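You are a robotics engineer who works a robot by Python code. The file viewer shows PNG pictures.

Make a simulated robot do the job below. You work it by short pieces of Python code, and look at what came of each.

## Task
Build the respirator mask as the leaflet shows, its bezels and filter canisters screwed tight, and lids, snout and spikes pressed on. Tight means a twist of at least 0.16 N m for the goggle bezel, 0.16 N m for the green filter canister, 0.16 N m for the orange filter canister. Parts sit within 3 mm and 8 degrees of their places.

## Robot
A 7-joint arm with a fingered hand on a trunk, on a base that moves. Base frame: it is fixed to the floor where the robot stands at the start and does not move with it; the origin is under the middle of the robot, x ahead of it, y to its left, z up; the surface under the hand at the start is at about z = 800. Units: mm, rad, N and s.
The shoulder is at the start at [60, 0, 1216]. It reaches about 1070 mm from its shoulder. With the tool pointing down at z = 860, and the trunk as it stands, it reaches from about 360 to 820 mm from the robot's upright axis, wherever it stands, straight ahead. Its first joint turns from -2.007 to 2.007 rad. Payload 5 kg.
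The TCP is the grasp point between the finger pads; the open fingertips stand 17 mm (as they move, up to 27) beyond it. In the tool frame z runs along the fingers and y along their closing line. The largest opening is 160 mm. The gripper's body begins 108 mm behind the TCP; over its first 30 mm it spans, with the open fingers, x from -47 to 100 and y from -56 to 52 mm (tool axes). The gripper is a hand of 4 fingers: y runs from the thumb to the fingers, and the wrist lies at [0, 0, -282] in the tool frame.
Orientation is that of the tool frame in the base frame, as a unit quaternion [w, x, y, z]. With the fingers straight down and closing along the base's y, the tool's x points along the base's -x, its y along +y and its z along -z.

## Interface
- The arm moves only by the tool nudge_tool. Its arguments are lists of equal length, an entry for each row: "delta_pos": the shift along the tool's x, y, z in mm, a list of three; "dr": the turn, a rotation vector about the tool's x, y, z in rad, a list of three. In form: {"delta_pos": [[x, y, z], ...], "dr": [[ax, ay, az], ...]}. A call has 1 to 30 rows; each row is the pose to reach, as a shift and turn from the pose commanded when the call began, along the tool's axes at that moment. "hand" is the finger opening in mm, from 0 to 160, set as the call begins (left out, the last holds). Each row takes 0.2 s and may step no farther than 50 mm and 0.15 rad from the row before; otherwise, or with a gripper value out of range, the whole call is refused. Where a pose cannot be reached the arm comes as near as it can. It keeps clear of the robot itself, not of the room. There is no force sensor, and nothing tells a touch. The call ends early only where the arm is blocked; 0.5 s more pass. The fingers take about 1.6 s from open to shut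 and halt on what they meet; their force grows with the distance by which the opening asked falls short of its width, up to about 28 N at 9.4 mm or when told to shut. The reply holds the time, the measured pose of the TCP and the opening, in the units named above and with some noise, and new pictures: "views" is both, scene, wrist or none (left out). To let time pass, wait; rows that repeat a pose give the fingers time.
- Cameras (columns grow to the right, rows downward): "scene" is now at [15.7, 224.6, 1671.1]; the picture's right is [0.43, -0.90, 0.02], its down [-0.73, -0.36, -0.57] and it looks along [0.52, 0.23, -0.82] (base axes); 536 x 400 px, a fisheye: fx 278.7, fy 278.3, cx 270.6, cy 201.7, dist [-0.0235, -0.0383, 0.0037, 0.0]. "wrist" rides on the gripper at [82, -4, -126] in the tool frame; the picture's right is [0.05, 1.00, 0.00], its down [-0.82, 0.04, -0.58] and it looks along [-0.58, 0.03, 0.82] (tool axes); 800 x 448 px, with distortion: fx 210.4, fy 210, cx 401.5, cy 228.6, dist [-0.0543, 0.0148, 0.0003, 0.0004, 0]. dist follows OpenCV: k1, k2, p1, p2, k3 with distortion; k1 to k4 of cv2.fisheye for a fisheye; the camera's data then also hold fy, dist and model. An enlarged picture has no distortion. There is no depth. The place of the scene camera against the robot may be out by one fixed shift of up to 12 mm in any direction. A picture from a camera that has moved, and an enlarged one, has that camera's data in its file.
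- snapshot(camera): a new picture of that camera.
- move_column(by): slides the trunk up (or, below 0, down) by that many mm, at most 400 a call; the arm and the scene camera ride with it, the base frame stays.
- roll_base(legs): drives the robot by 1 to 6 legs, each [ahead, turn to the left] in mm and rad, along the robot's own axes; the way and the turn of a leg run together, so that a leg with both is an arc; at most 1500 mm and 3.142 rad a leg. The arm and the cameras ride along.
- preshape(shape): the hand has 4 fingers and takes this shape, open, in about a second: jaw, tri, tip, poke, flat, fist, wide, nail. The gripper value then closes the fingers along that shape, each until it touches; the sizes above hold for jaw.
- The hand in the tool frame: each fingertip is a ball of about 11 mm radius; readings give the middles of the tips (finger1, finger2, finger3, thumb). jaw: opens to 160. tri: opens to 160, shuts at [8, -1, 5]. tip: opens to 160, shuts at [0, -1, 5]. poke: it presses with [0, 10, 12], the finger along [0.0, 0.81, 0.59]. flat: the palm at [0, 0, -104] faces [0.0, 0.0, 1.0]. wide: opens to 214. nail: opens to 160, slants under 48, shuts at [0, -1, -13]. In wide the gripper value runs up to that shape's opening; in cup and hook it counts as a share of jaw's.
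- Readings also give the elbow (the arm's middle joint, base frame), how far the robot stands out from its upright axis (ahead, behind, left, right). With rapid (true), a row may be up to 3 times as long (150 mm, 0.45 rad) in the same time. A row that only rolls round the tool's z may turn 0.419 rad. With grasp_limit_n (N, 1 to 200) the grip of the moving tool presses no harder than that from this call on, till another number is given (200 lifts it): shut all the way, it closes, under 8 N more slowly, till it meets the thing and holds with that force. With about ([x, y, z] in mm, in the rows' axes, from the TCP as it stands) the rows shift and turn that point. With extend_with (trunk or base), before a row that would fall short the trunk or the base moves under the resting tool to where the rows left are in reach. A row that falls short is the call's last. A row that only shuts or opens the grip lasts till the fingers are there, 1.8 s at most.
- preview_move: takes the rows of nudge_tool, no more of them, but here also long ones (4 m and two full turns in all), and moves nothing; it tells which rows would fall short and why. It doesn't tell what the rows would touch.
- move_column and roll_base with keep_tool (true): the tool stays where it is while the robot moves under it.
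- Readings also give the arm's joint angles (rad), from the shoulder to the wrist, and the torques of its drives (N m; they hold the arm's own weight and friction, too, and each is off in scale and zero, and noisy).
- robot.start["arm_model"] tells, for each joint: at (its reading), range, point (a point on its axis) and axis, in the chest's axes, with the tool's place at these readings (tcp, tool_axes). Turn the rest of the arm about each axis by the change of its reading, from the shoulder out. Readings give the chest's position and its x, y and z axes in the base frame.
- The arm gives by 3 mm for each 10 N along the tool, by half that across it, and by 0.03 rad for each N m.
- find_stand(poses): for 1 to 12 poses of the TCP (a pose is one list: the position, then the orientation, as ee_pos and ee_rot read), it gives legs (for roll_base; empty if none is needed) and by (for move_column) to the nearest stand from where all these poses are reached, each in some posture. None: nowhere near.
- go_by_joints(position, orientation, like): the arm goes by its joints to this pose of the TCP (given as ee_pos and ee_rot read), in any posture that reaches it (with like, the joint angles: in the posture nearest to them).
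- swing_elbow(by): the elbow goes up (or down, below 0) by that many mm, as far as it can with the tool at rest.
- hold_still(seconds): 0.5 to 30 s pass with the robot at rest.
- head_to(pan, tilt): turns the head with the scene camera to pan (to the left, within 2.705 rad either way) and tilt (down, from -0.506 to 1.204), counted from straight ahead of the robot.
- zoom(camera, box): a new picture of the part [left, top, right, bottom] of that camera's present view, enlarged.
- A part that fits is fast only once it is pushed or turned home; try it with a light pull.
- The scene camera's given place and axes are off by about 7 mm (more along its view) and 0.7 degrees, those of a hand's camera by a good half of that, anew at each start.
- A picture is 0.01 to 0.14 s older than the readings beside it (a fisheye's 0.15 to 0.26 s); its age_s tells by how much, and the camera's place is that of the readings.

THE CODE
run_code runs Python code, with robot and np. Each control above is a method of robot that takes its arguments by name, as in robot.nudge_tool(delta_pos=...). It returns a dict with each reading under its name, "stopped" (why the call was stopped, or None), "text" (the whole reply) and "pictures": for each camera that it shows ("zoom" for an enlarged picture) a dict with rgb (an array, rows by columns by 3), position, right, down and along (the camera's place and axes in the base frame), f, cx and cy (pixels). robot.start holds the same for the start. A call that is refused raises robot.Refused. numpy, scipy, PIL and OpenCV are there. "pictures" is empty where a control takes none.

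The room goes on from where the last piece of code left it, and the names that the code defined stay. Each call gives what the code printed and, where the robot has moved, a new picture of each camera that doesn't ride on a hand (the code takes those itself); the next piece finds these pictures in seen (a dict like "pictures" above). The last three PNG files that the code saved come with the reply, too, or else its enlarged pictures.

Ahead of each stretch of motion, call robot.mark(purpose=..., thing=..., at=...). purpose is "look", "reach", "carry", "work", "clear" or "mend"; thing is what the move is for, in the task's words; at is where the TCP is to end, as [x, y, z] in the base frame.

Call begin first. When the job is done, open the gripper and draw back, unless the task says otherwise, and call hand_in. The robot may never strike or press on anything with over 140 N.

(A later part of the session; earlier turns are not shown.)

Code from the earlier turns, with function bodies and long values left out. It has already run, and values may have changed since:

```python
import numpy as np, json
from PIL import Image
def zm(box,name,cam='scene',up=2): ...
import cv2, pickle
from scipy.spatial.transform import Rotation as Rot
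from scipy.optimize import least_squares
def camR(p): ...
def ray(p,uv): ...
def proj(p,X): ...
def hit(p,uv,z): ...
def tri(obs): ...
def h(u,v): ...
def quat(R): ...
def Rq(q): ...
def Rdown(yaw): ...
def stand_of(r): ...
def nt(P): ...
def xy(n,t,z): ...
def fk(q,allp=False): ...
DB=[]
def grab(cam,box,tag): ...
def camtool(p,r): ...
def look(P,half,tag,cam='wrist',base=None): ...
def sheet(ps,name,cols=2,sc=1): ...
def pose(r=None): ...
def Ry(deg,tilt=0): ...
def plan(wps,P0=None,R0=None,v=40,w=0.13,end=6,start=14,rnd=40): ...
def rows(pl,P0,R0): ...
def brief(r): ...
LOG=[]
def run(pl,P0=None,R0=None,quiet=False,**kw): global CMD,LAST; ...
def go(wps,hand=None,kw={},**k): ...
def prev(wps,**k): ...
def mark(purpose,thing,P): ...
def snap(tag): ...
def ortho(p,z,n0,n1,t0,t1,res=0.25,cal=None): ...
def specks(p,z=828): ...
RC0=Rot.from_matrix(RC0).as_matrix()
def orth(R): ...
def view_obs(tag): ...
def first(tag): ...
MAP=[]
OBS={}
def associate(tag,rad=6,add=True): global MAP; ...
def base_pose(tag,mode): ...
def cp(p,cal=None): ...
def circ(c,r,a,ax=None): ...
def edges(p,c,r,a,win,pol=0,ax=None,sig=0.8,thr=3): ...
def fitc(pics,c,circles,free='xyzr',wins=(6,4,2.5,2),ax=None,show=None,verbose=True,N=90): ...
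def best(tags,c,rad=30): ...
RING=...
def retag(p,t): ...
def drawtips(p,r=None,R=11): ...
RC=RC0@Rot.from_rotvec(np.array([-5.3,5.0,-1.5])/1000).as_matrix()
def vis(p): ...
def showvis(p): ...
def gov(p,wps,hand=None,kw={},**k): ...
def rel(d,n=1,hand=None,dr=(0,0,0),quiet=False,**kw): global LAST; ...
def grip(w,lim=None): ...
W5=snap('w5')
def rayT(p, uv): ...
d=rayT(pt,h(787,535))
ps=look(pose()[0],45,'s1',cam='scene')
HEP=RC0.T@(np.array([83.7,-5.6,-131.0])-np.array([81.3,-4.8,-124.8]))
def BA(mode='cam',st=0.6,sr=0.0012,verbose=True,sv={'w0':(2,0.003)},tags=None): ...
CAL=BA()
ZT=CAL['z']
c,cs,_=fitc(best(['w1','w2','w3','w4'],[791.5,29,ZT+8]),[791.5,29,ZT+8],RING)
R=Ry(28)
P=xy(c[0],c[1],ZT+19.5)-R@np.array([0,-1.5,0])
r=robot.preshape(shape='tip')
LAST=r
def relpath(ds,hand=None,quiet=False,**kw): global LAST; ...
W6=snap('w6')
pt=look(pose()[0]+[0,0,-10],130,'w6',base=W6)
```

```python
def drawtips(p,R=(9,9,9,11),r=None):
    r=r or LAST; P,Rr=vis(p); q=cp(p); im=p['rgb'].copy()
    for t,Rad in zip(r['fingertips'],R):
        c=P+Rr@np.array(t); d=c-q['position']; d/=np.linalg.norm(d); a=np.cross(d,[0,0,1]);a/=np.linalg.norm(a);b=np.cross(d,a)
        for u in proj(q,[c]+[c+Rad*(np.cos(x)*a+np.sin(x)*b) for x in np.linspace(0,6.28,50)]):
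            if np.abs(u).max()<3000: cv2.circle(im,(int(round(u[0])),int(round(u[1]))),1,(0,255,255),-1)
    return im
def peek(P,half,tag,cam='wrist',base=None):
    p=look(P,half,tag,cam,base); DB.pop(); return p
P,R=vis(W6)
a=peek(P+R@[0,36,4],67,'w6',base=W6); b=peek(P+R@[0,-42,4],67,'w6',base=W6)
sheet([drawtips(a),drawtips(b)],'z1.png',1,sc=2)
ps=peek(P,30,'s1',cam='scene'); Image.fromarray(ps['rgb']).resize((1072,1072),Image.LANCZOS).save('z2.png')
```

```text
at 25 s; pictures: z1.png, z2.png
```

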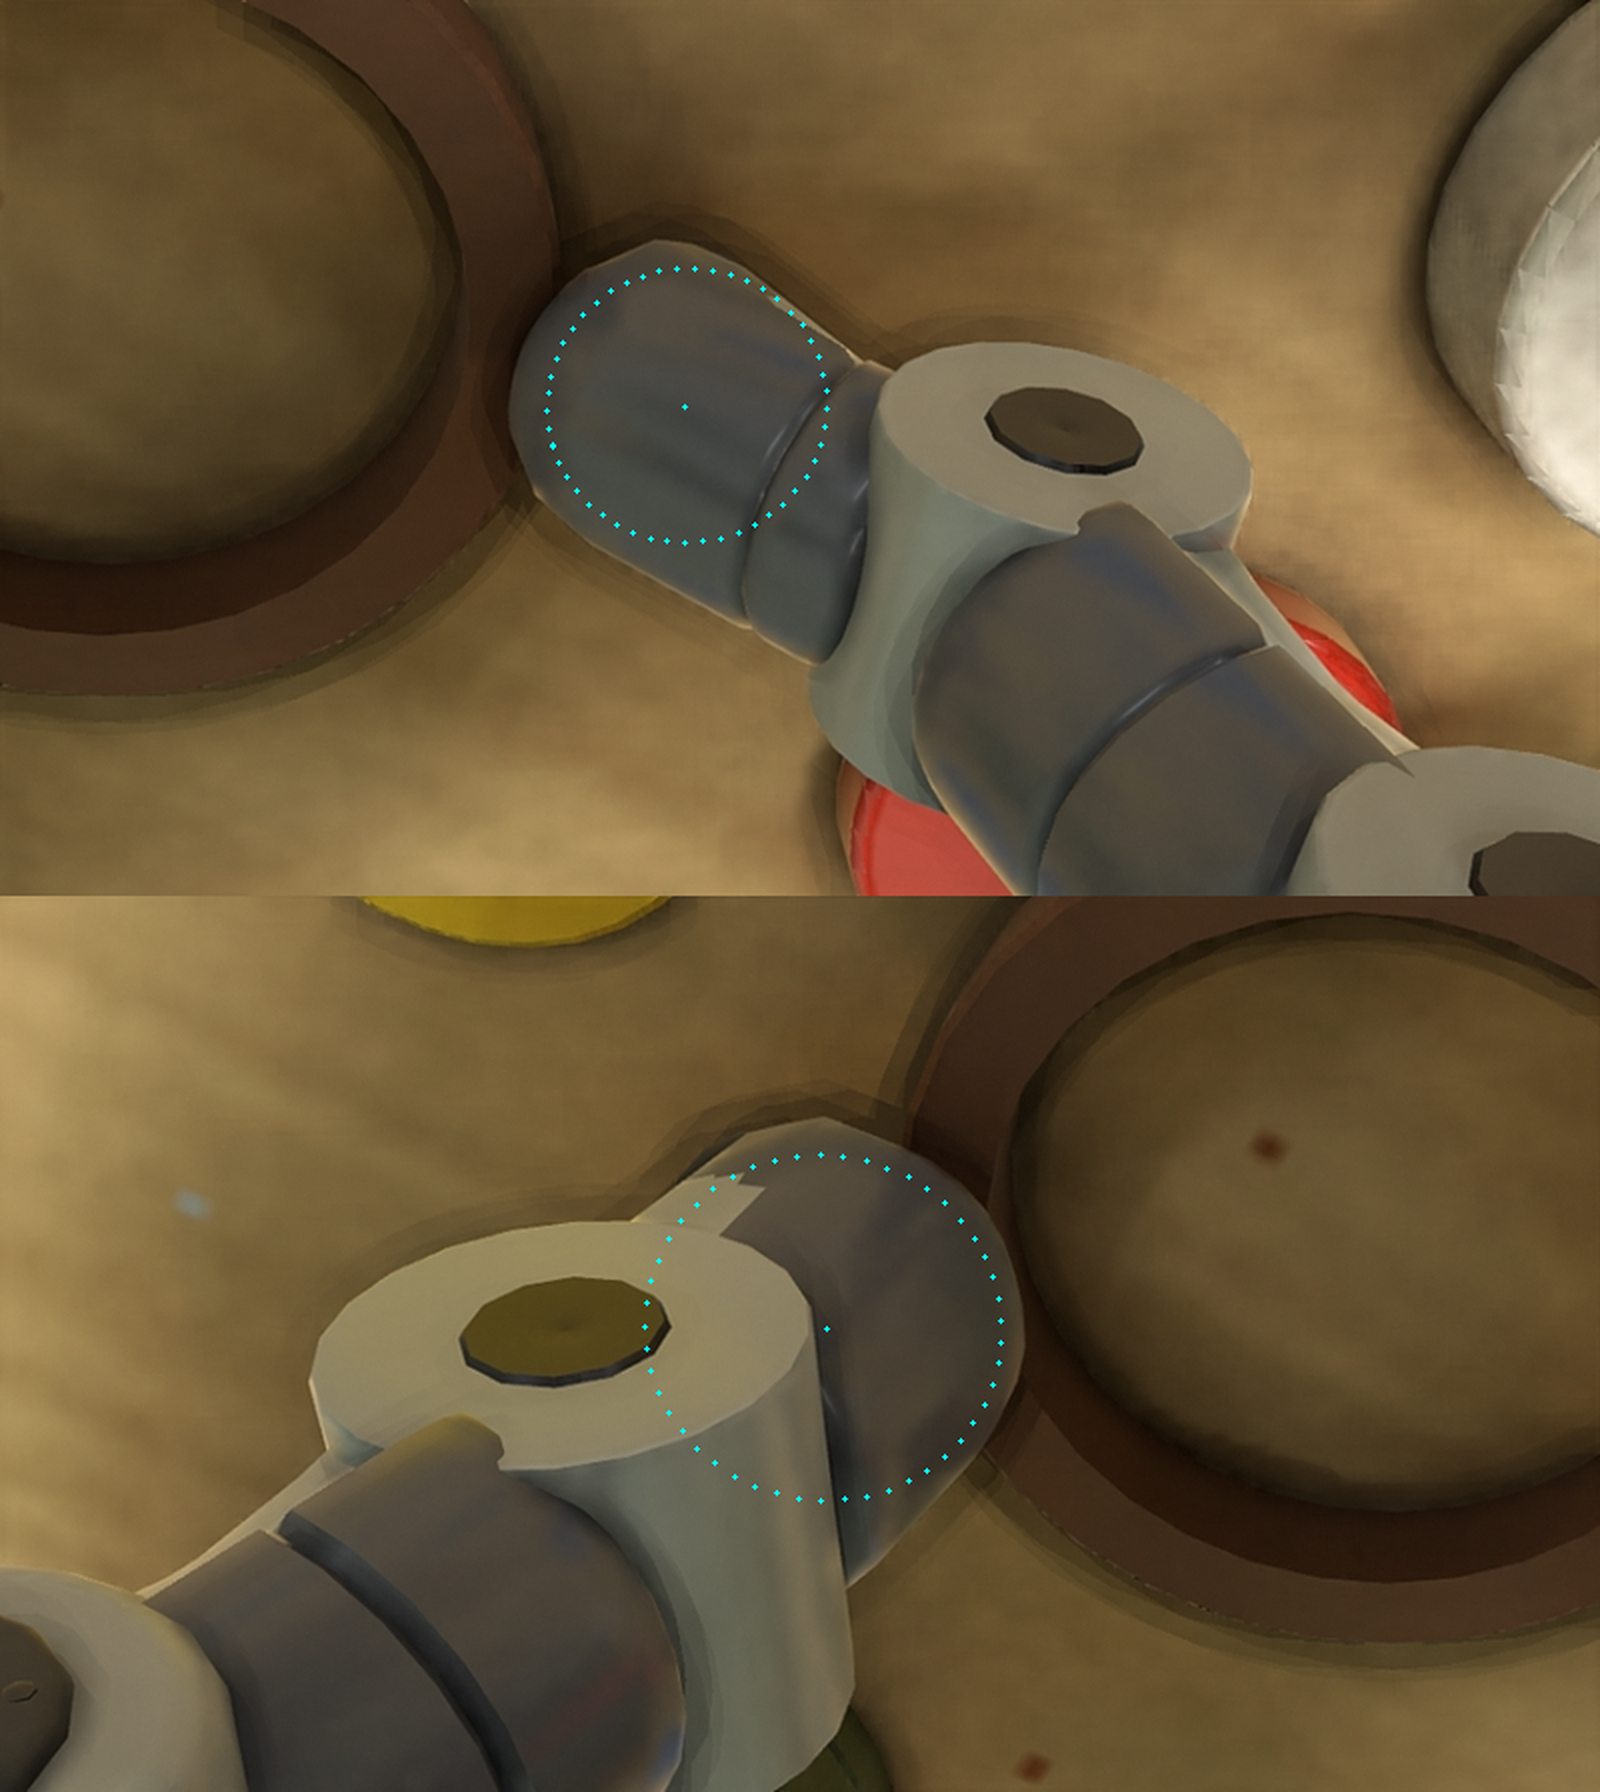

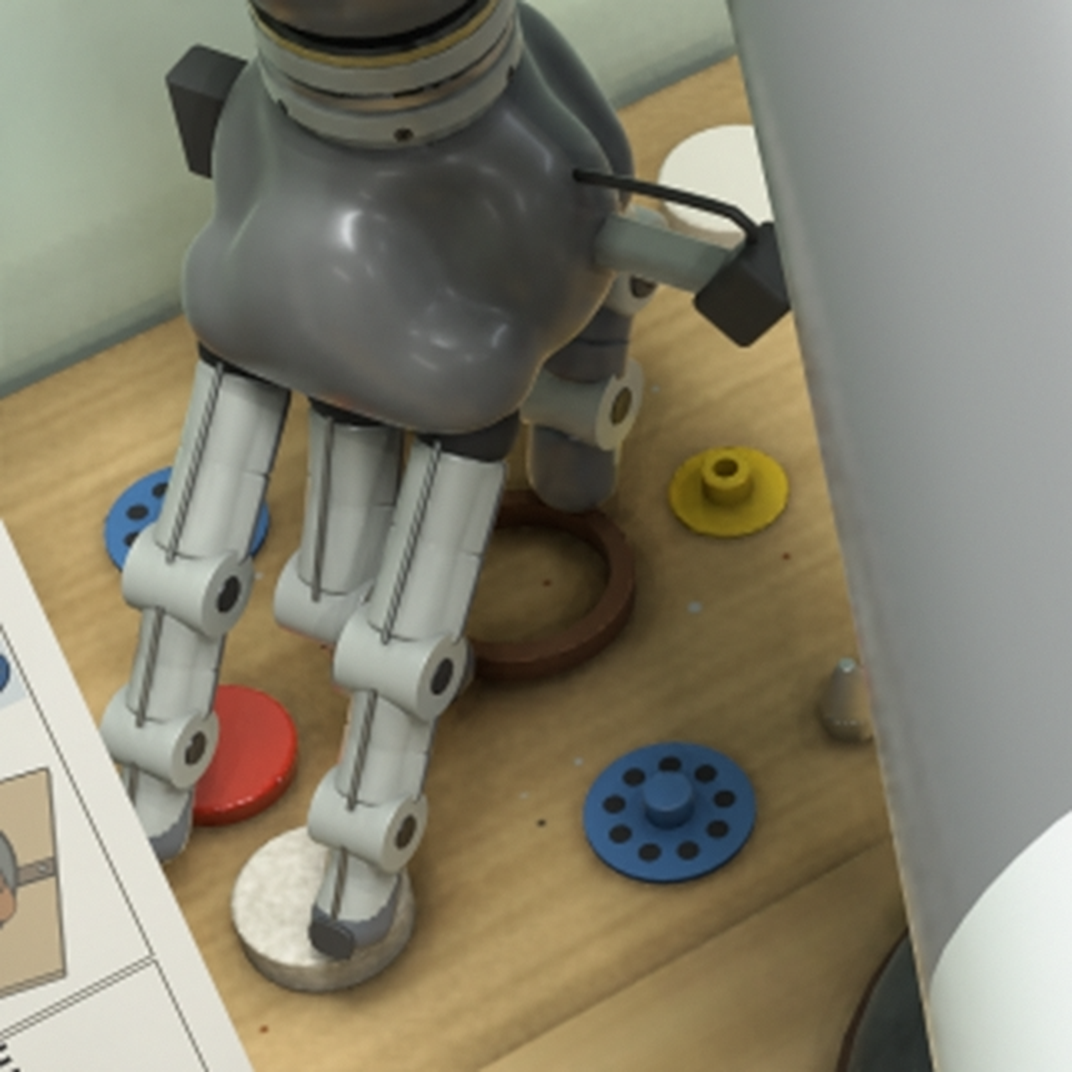

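```python
mark('carry','goggle ring',xy(543,27,945))
relpath([(0,0,2),(0,0,5),(0,0,10),(0,0,16)])
W7=snap('w7'); showvis(W7)
pt=peek(pose()[0]+[0,0,-15],130,'w7',base=W7)
sheet([pt],'z1.png',1,sc=2)
```

```text
t 26.1 ntz [792.   29.  875.3] yaw 27.5 zax [    2.    -2. -1000.] grip 45.5 tips [[30.0, 115.5, -8.2], [-0.2, 28.1, 6.2], [-29.9, 117.5, -8.5], [-0.2, -38.8, 3.9]] 
   q [0.445, 0.96, 0.279, 1.435, -0.569, 0.918, -2.374] tau [-1.14, -34.18, 4.54, -8.11, -0.08, 0.14, -0.09] trunk [-825.0, 165.0] stopped None
w7 cam in tool [  81.    -6.6 -124.9] [-577.4   29.   816. ]
vis ntz [793.   27.9 875.4] yaw 27.8 zax [    4.    -5. -1000.]
at 26 s; pictures: scene, z1.png
```

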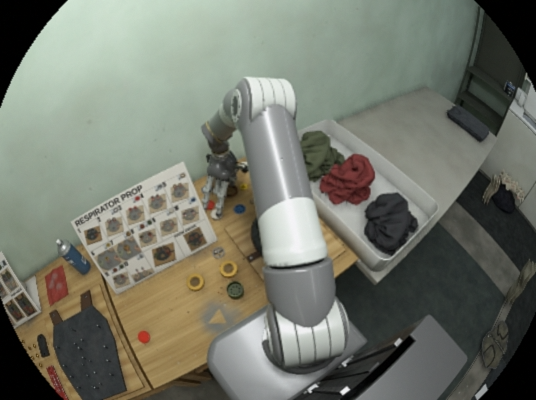

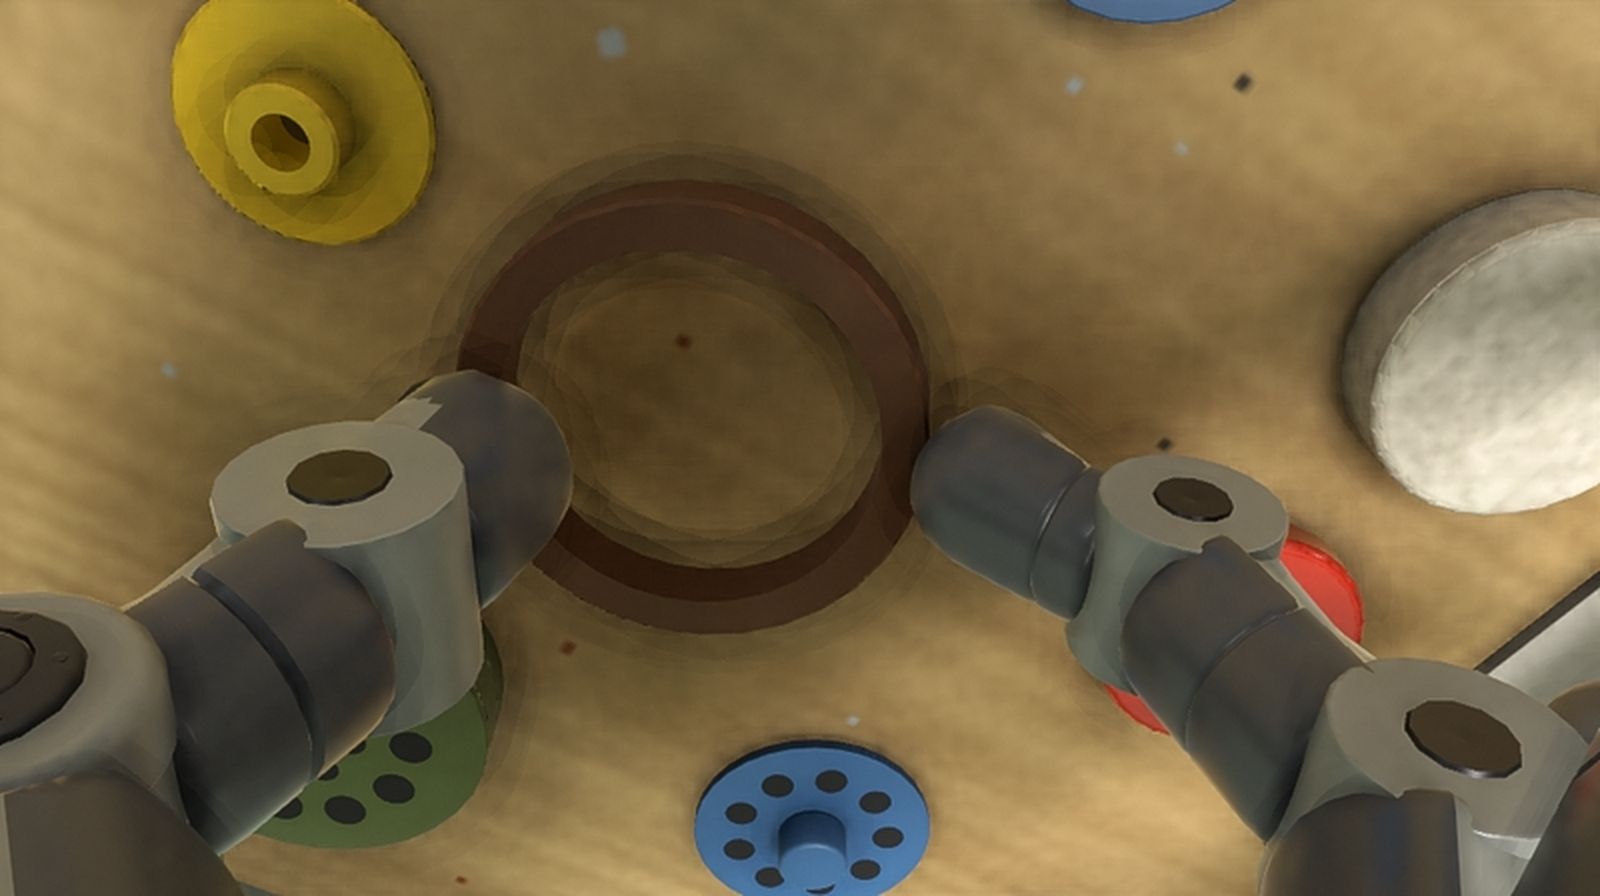

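```python
RINGH=[dict(r=32,dz=0,arc='far',pol=1,w=70),dict(r=25.4,dz=0,arc='near',pol=-1,w=80),dict(r=31.9,dz=-7.8,arc='near',pol=1,w=75),dict(r=25.7,dz=-8.2,arc='far',pol=-1,w=60)]
pt=peek(pose()[0]+[0,0,-15],85,'w7',base=W7); q=cp(pt); P,R=vis(W7)
sh=[]
c0=nt(P+R@[0,-8,15])
c,cs,ax=fitc([q],c0,RINGH,free='xyza',wins=(25,15,8,4,2.5,2),show=sh,N=160)
print('in tool',R.T@(xy(*c)-P), 'bottom over table',c[2]-8-ZT)
sheet(sh,'z1.png',1,sc=2)
ps=peek(P,30,'s1',cam='scene'); Image.fromarray(ps['rgb']).resize((1072,1072),Image.LANCZOS).save('z2.png')
```

```text
centre [798.78, 17.01, 859.61] r,dz [(32.0, 0.0), (25.4, 0.0), (31.9, -7.8), (25.7, -8.2)] tilt deg [ 0.1 -7.5] n 148 inl 0.89 mad 0.24
in tool [  0.  -12.2  15.9] bottom over table 13.285688461513473
at 26 s; pictures: z1.png, z2.png
```

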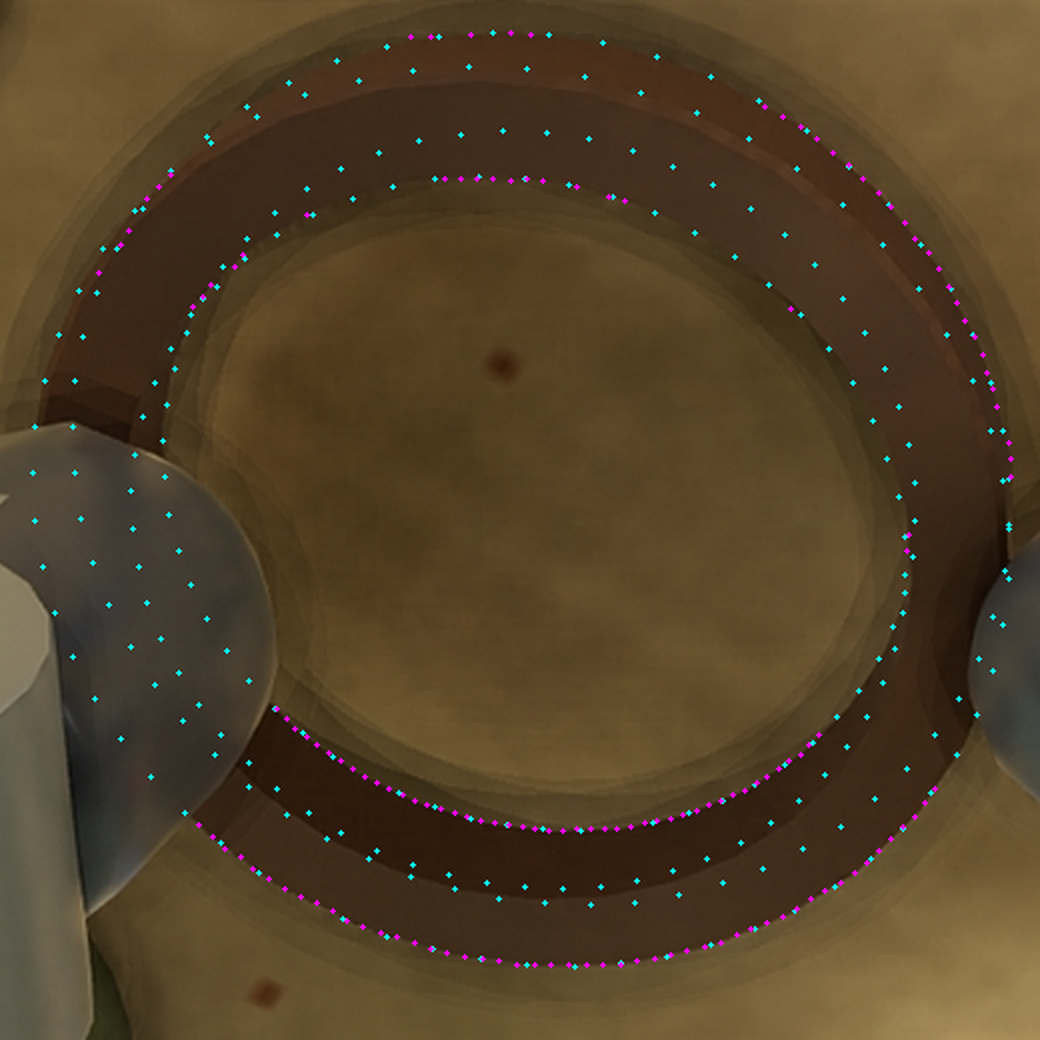

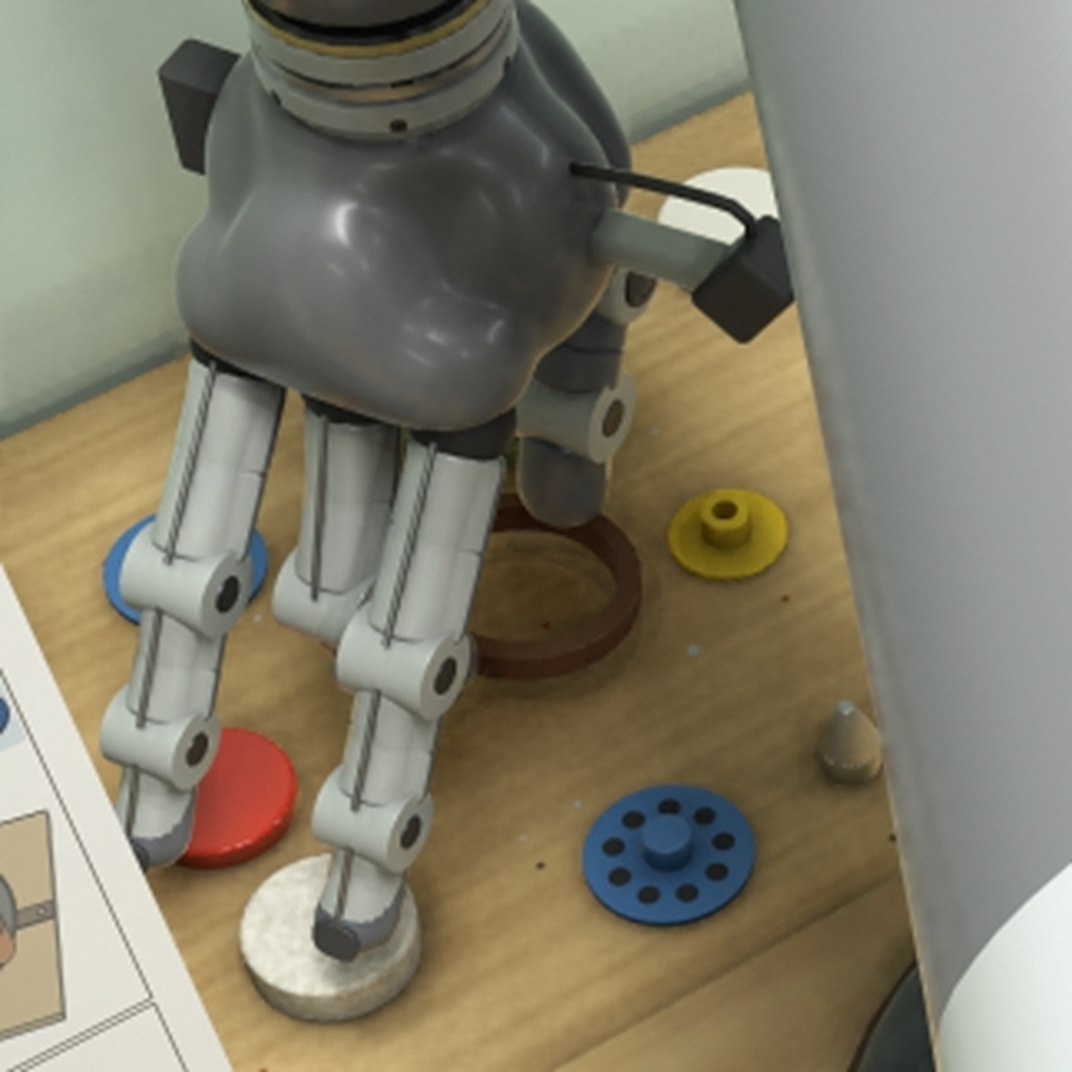

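```python
def axvec(ax): return Rot.from_rotvec(xy(-ax[1],ax[0],0)).apply([0,0,1.])
def vec2ax(v): v=nt(np.array(v)); return np.array([np.arctan2(v[0],v[2]),np.arctan2(v[1],v[2])])
def held(W,model,pt_tool,up_tool=(0,0,-1),half=85,wins=(12,8,4,2.5,2),free='xyza',sh=None,N=160,verbose=True):
    P,R=vis(W); X=P+R@np.array(pt_tool,float)
    q=cp(peek(X,half,W['tag'],base=W))
    c,cs,ax=fitc([q],nt(X),model,free=free,ax=vec2ax(R@np.array(up_tool,float)),wins=wins,show=sh,N=N,verbose=verbose)
    a,u=R.T@(xy(*c)-P),R.T@axvec(ax); print('   in tool',np.round(a,2).tolist(),'up',np.round(u,3).tolist()); return a,u
hp,hu=R.T@(xy(*c)-P),R.T@axvec(ax); print(hp,hu.round(3).tolist())
relpath([(0,0,4),(0,0,11),(0,0,19),(0,0,25)])
W8=snap('w8'); sh=[]
hp,hu=held(W8,RINGH,hp,hu,sh=sh); sheet(sh,'z1.png',1,sc=2)
```

```text
[  0.  -12.2  15.9] [0.058, -0.121, -0.991]
t 27.4 ntz [791.7  28.3 900.8] yaw 27.5 zax [    2.    -4. -1000.] grip 48.2 tips [[29.4, 125.4, -15.3], [0.1, 35.0, 6.7], [-30.2, 123.7, -15.2], [-0.1, -36.9, 5.3]] 
   q [0.452, 0.916, 0.288, 1.447, -0.569, 0.956, -2.393] tau [-1.2, -33.68, 4.37, -8.04, -0.14, 0.16, -0.11] trunk [-825.0, 165.0] stopped None
w8 cam in tool [  81.3   -4.5 -124.4] [-578.3   32.4  815.2]
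centre [798.67, 18.04, 877.18] r,dz [(32.0, 0.0), (25.4, 0.0), (31.9, -7.8), (25.7, -8.2)] tilt deg [ -8.  -10.4] n 27 inl 0.63 mad 0.52
   in tool [-1.19, -13.31, 23.43] up [0.205, -0.099, -0.974]
at 27 s; pictures: scene, z1.png
```

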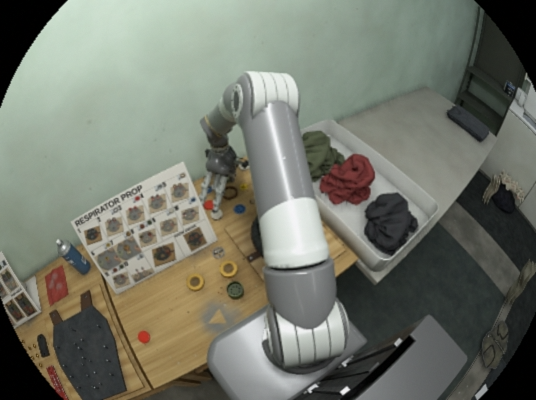

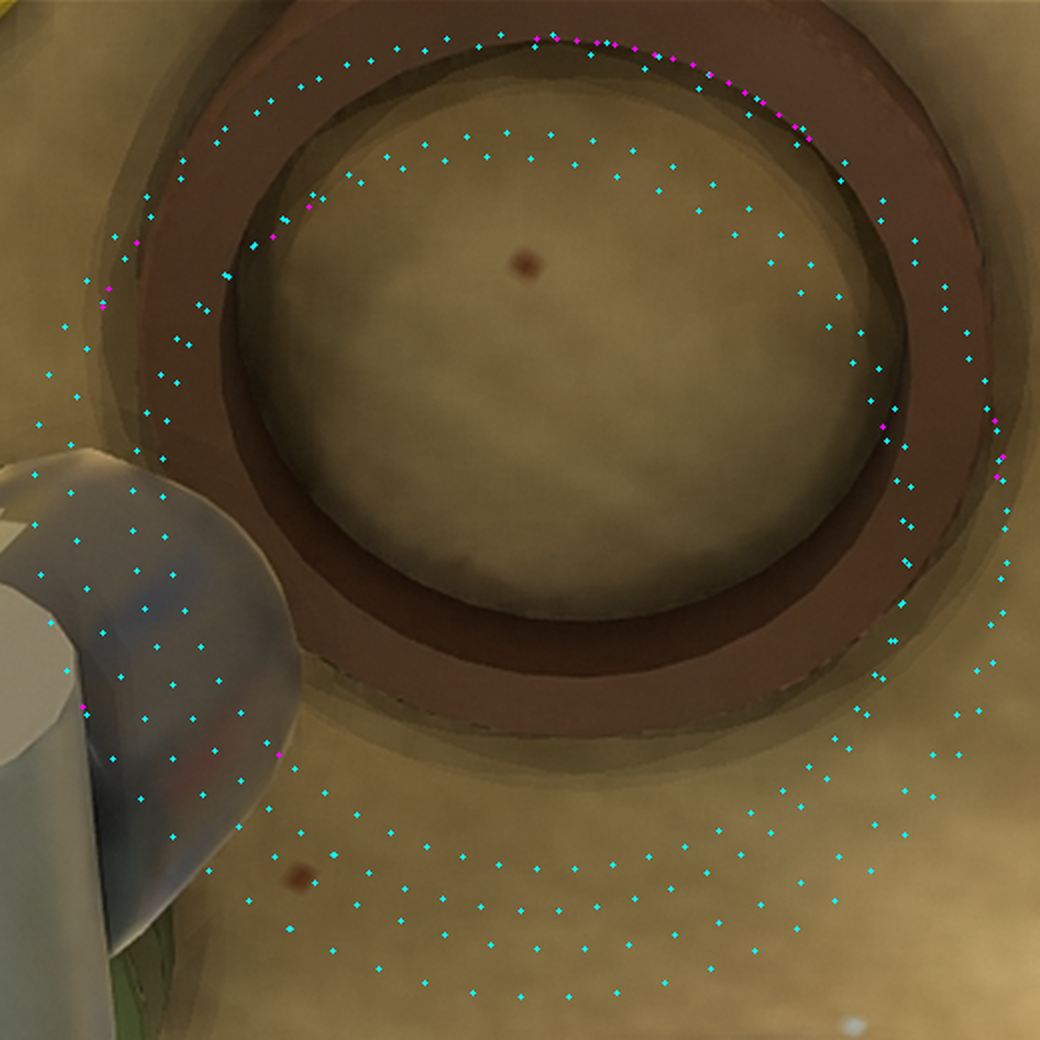

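```python
def locate(W,c,model,half=85,wins=(12,8,4,2.5,2),free='xy',sh=None,N=120,verbose=True):
    q=cp(peek(xy(*c),half,W['tag'],base=W))
    return fitc([q],c,model,free=free,wins=wins,show=sh,N=N,verbose=verbose)[0]
sh=[]
ring1=locate(W8,[795,24,ZT+8],RINGH,wins=(30,20,12,8,4,2.5,2),sh=sh)
locate(W8,ring1,RINGH,free='xyz')
R=Ry(28); P=xy(ring1[0],ring1[1],ZT+12)
mark('mend','goggle ring',P)
r=robot.preshape(shape='nail'); LAST=r
W8b=snap('w8b')
P=xy(ring1[0],ring1[1],ZT+32)-R@np.array([0,-1.0,0])
P0,R0=vis(W8b); pl=plan([(P,R)],P0,R0,v=6,start=3,end=3); print(len(pl))
run(pl,P0,R0,hand=59.)
W9=snap('w9'); showvis(W9)
pt=peek(pose()[0]+[0,0,-15],110,'w9',base=W9)
sheet([drawtips(pt,R=(10.3,10.3,10.3,12))],'z1.png',1,sc=2); sheet(sh,'z2.png',1)
```

```text
centre [799.3, 20.66, 846.32] r,dz [(32.0, 0.0), (25.4, 0.0), (31.9, -7.8), (25.7, -8.2)]  n 97 inl 0.82 mad 0.36
centre [799.13, 20.55, 846.8] r,dz [(32.0, 0.0), (25.4, 0.0), (31.9, -7.8), (25.7, -8.2)]  n 97 inl 0.93 mad 0.21
w8b cam in tool [  81.2   -4.2 -124.5] [-577.3   31.   816. ]
7
t 30.2 ntz [799.8  21.9 870.9] yaw 27.7 zax [   -4.     4. -1000.] grip 67.8 tips [[29.4, 125.4, -15.3], [0.1, 40.4, -3.4], [-30.2, 123.7, -15.2], [0.0, -51.1, 4.3]] 
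   q [0.449, 0.993, 0.281, 1.382, -0.574, 0.951, -2.402] tau [-0.89, -35.7, 4.42, -7.83, -0.06, -0.02, -0.02] trunk [-825.0, 165.0] stopped None
w9 cam in tool [  80.7   -3.2 -124.6] [-576.8   30.1  816.4]
vis ntz [799.3  24.  870.7] yaw 28.0 zax [   -4.     2. -1000.]
at 30 s; pictures: scene, z1.png, z2.png
```

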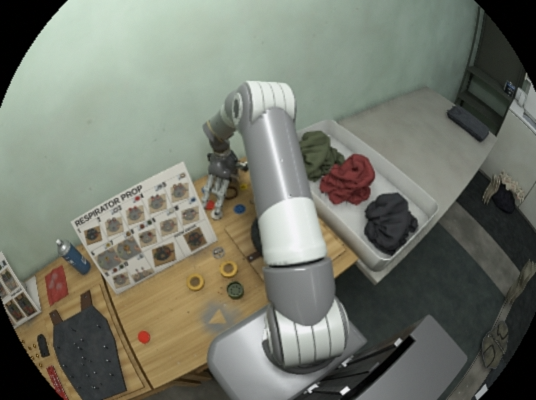

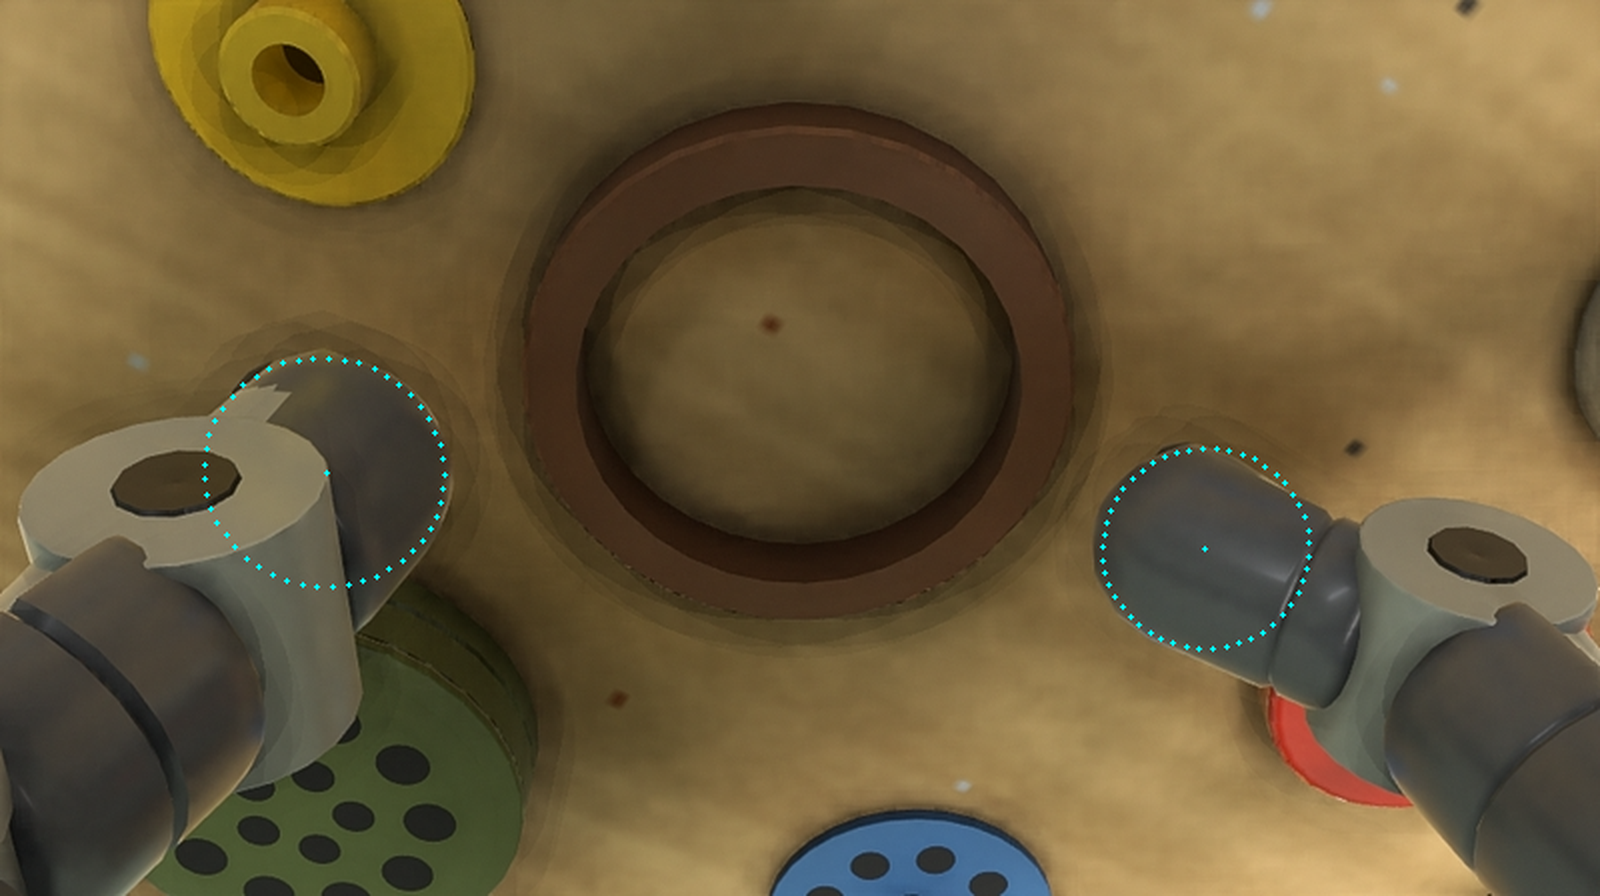

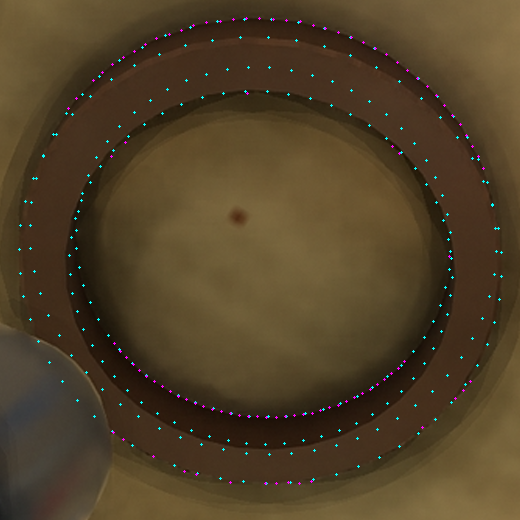

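```python
ring1=locate(W9,ring1,RINGH,wins=(8,4,2.5,2))
R=Ry(28); P=xy(ring1[0],ring1[1],ZT+9.5)-R@np.array([0,-0.8,0]); print(nt(P))
gov(W9,[(P,R)],hand=60,kw=dict(grasp_limit_n=200),v=7,start=3,end=2)
W10=snap('w10'); showvis(W10)
pt=peek(pose()[0]+[0,0,-5],110,'w10',base=W10)
sheet([drawtips(pt,R=(10.5,10.5,10.5,12.3))],'z1.png',1,sc=2)
```

```text
centre [799.65, 22.67, 846.32] r,dz [(32.0, 0.0), (25.4, 0.0), (31.9, -7.8), (25.7, -8.2)]  n 85 inl 0.61 mad 0.35
[799.3  23.4 847.8]
t 32.0 ntz [799.   21.1 849.8] yaw 27.9 zax [    5.    -6. -1000.] grip 59.5 tips [[29.4, 125.4, -15.3], [0.1, 41.4, -3.2], [-30.2, 123.7, -15.2], [-0.7, -42.0, -5.9]] 
   q [0.445, 1.028, 0.272, 1.375, -0.578, 0.909, -2.382] tau [-1.43, -31.48, 4.18, -6.02, 0.02, 0.01, -0.1] trunk [-825.0, 165.0] stopped None
w10 cam in tool [  80.7   -6.7 -123.5] [-575.9   30.7  817. ]
vis ntz [799.8  20.2 848.4] yaw 28.1 zax [    3.    -6. -1000.]
at 32 s; pictures: scene, z1.png
```

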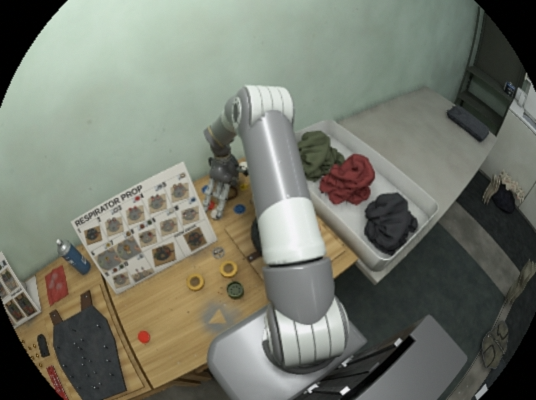

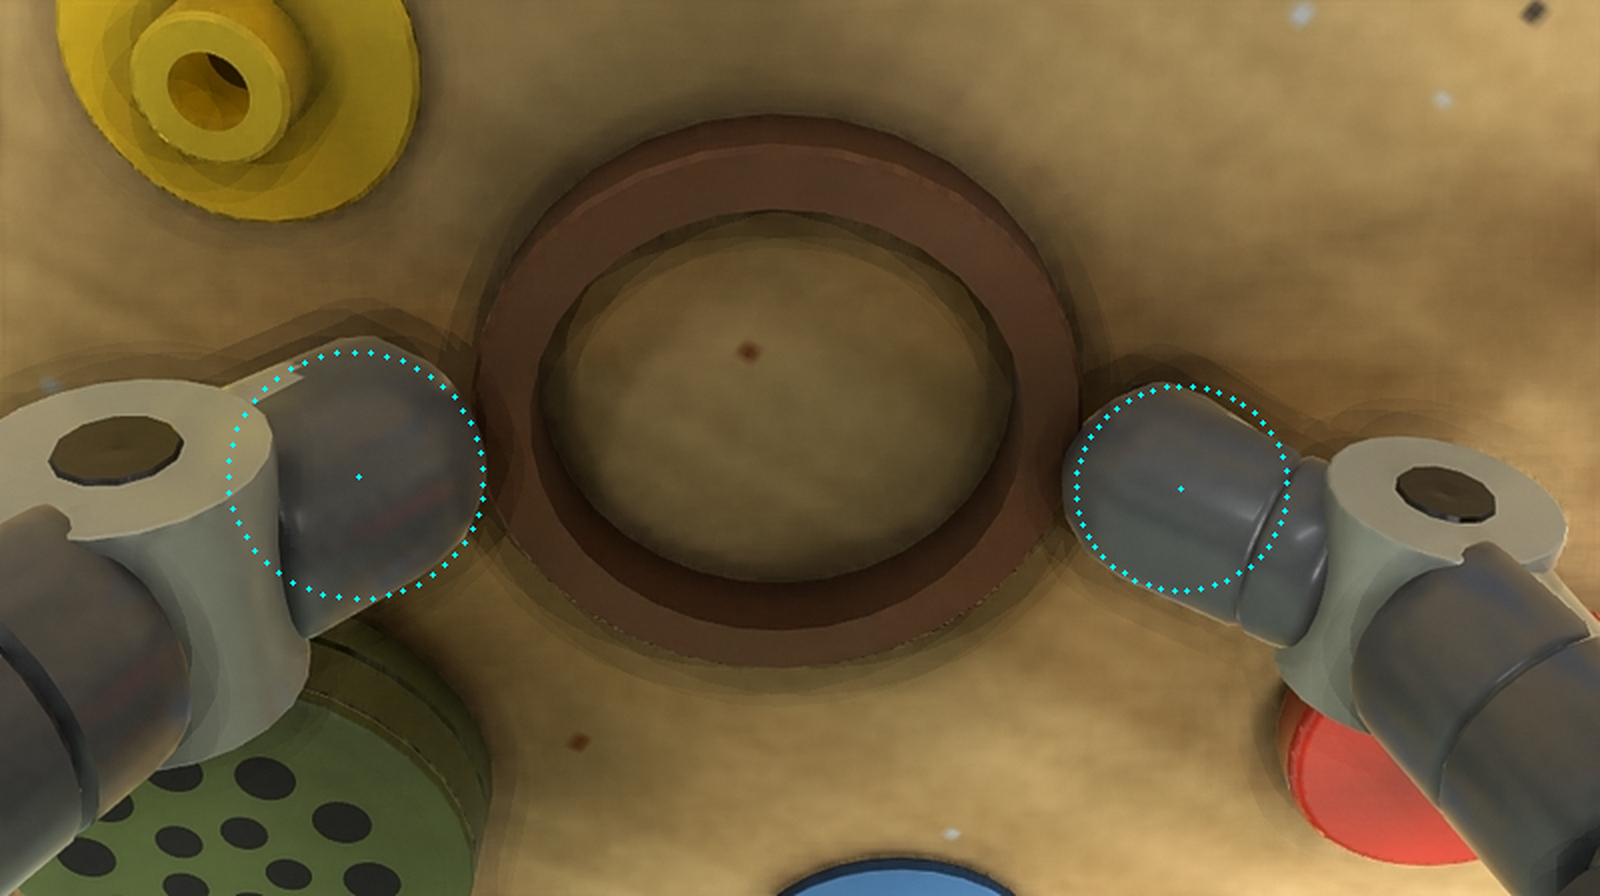

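```python
grip(0,6)
W11=snap('w11'); a=peek(pose()[0]+[0,0,-5],110,'w11',base=W11)
mark('carry','goggle ring',xy(543,27,945))
relpath([(0,0,3),(0,0,9),(0,0,16),(0,0,20)])
W12=snap('w12'); sh=[]
hp,hu=held(W12,RINGH,[0,-1,2],sh=sh,wins=(25,15,8,4,2.5,2)); 
b=peek(pose()[0]+[0,0,-5],110,'w12',base=W12)
sheet([a,b],'z1.png',1,sc=2); sheet(sh,'z2.png')
```

```text
t 32.7 ntz [798.9  22.6 850.2] yaw 28.1 zax [   -5.     8. -1000.] grip 54.7 tips [[29.4, 123.2, -13.6], [-0.2, 36.9, -7.1], [-29.8, 122.6, -13.7], [0.4, -39.7, -9.4]] 
   q [0.449, 1.035, 0.278, 1.365, -0.576, 0.927, -2.398] tau [-0.63, -31.48, 3.64, -6.33, -0.33, -0.5, -0.05] trunk [-825.0, 165.0] stopped None
w11 cam in tool [  80.9   -6.5 -123.2] [-575.5   27.7  817.4]
t 34.0 ntz [798.4  21.8 866.9] yaw 27.9 zax [    2.    -2. -1000.] grip 51.1 tips [[30.0, 100.1, 3.1], [-0.3, 35.1, -9.3], [-29.9, 95.6, 3.7], [-0.1, -39.0, -9.8]] 
   q [0.45, 0.993, 0.281, 1.389, -0.578, 0.937, -2.398] tau [-1.78, -34.73, 4.71, -8.06, -0.13, 0.18, -0.05] trunk [-825.0, 165.0] stopped None
w12 cam in tool [  80.8   -5.4 -125.4] [-577.1   31.1  816.2]
centre [799.05, 19.99, 864.86] r,dz [(32.0, 0.0), (25.4, 0.0), (31.9, -7.8), (25.7, -8.2)] tilt deg [ 1.  -2.6] n 202 inl 0.90 mad 0.23
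   in tool [0.78, -1.99, 2.64] up [0.004, -0.05, -0.999]
at 34 s; pictures: scene, z1.png, z2.png
```

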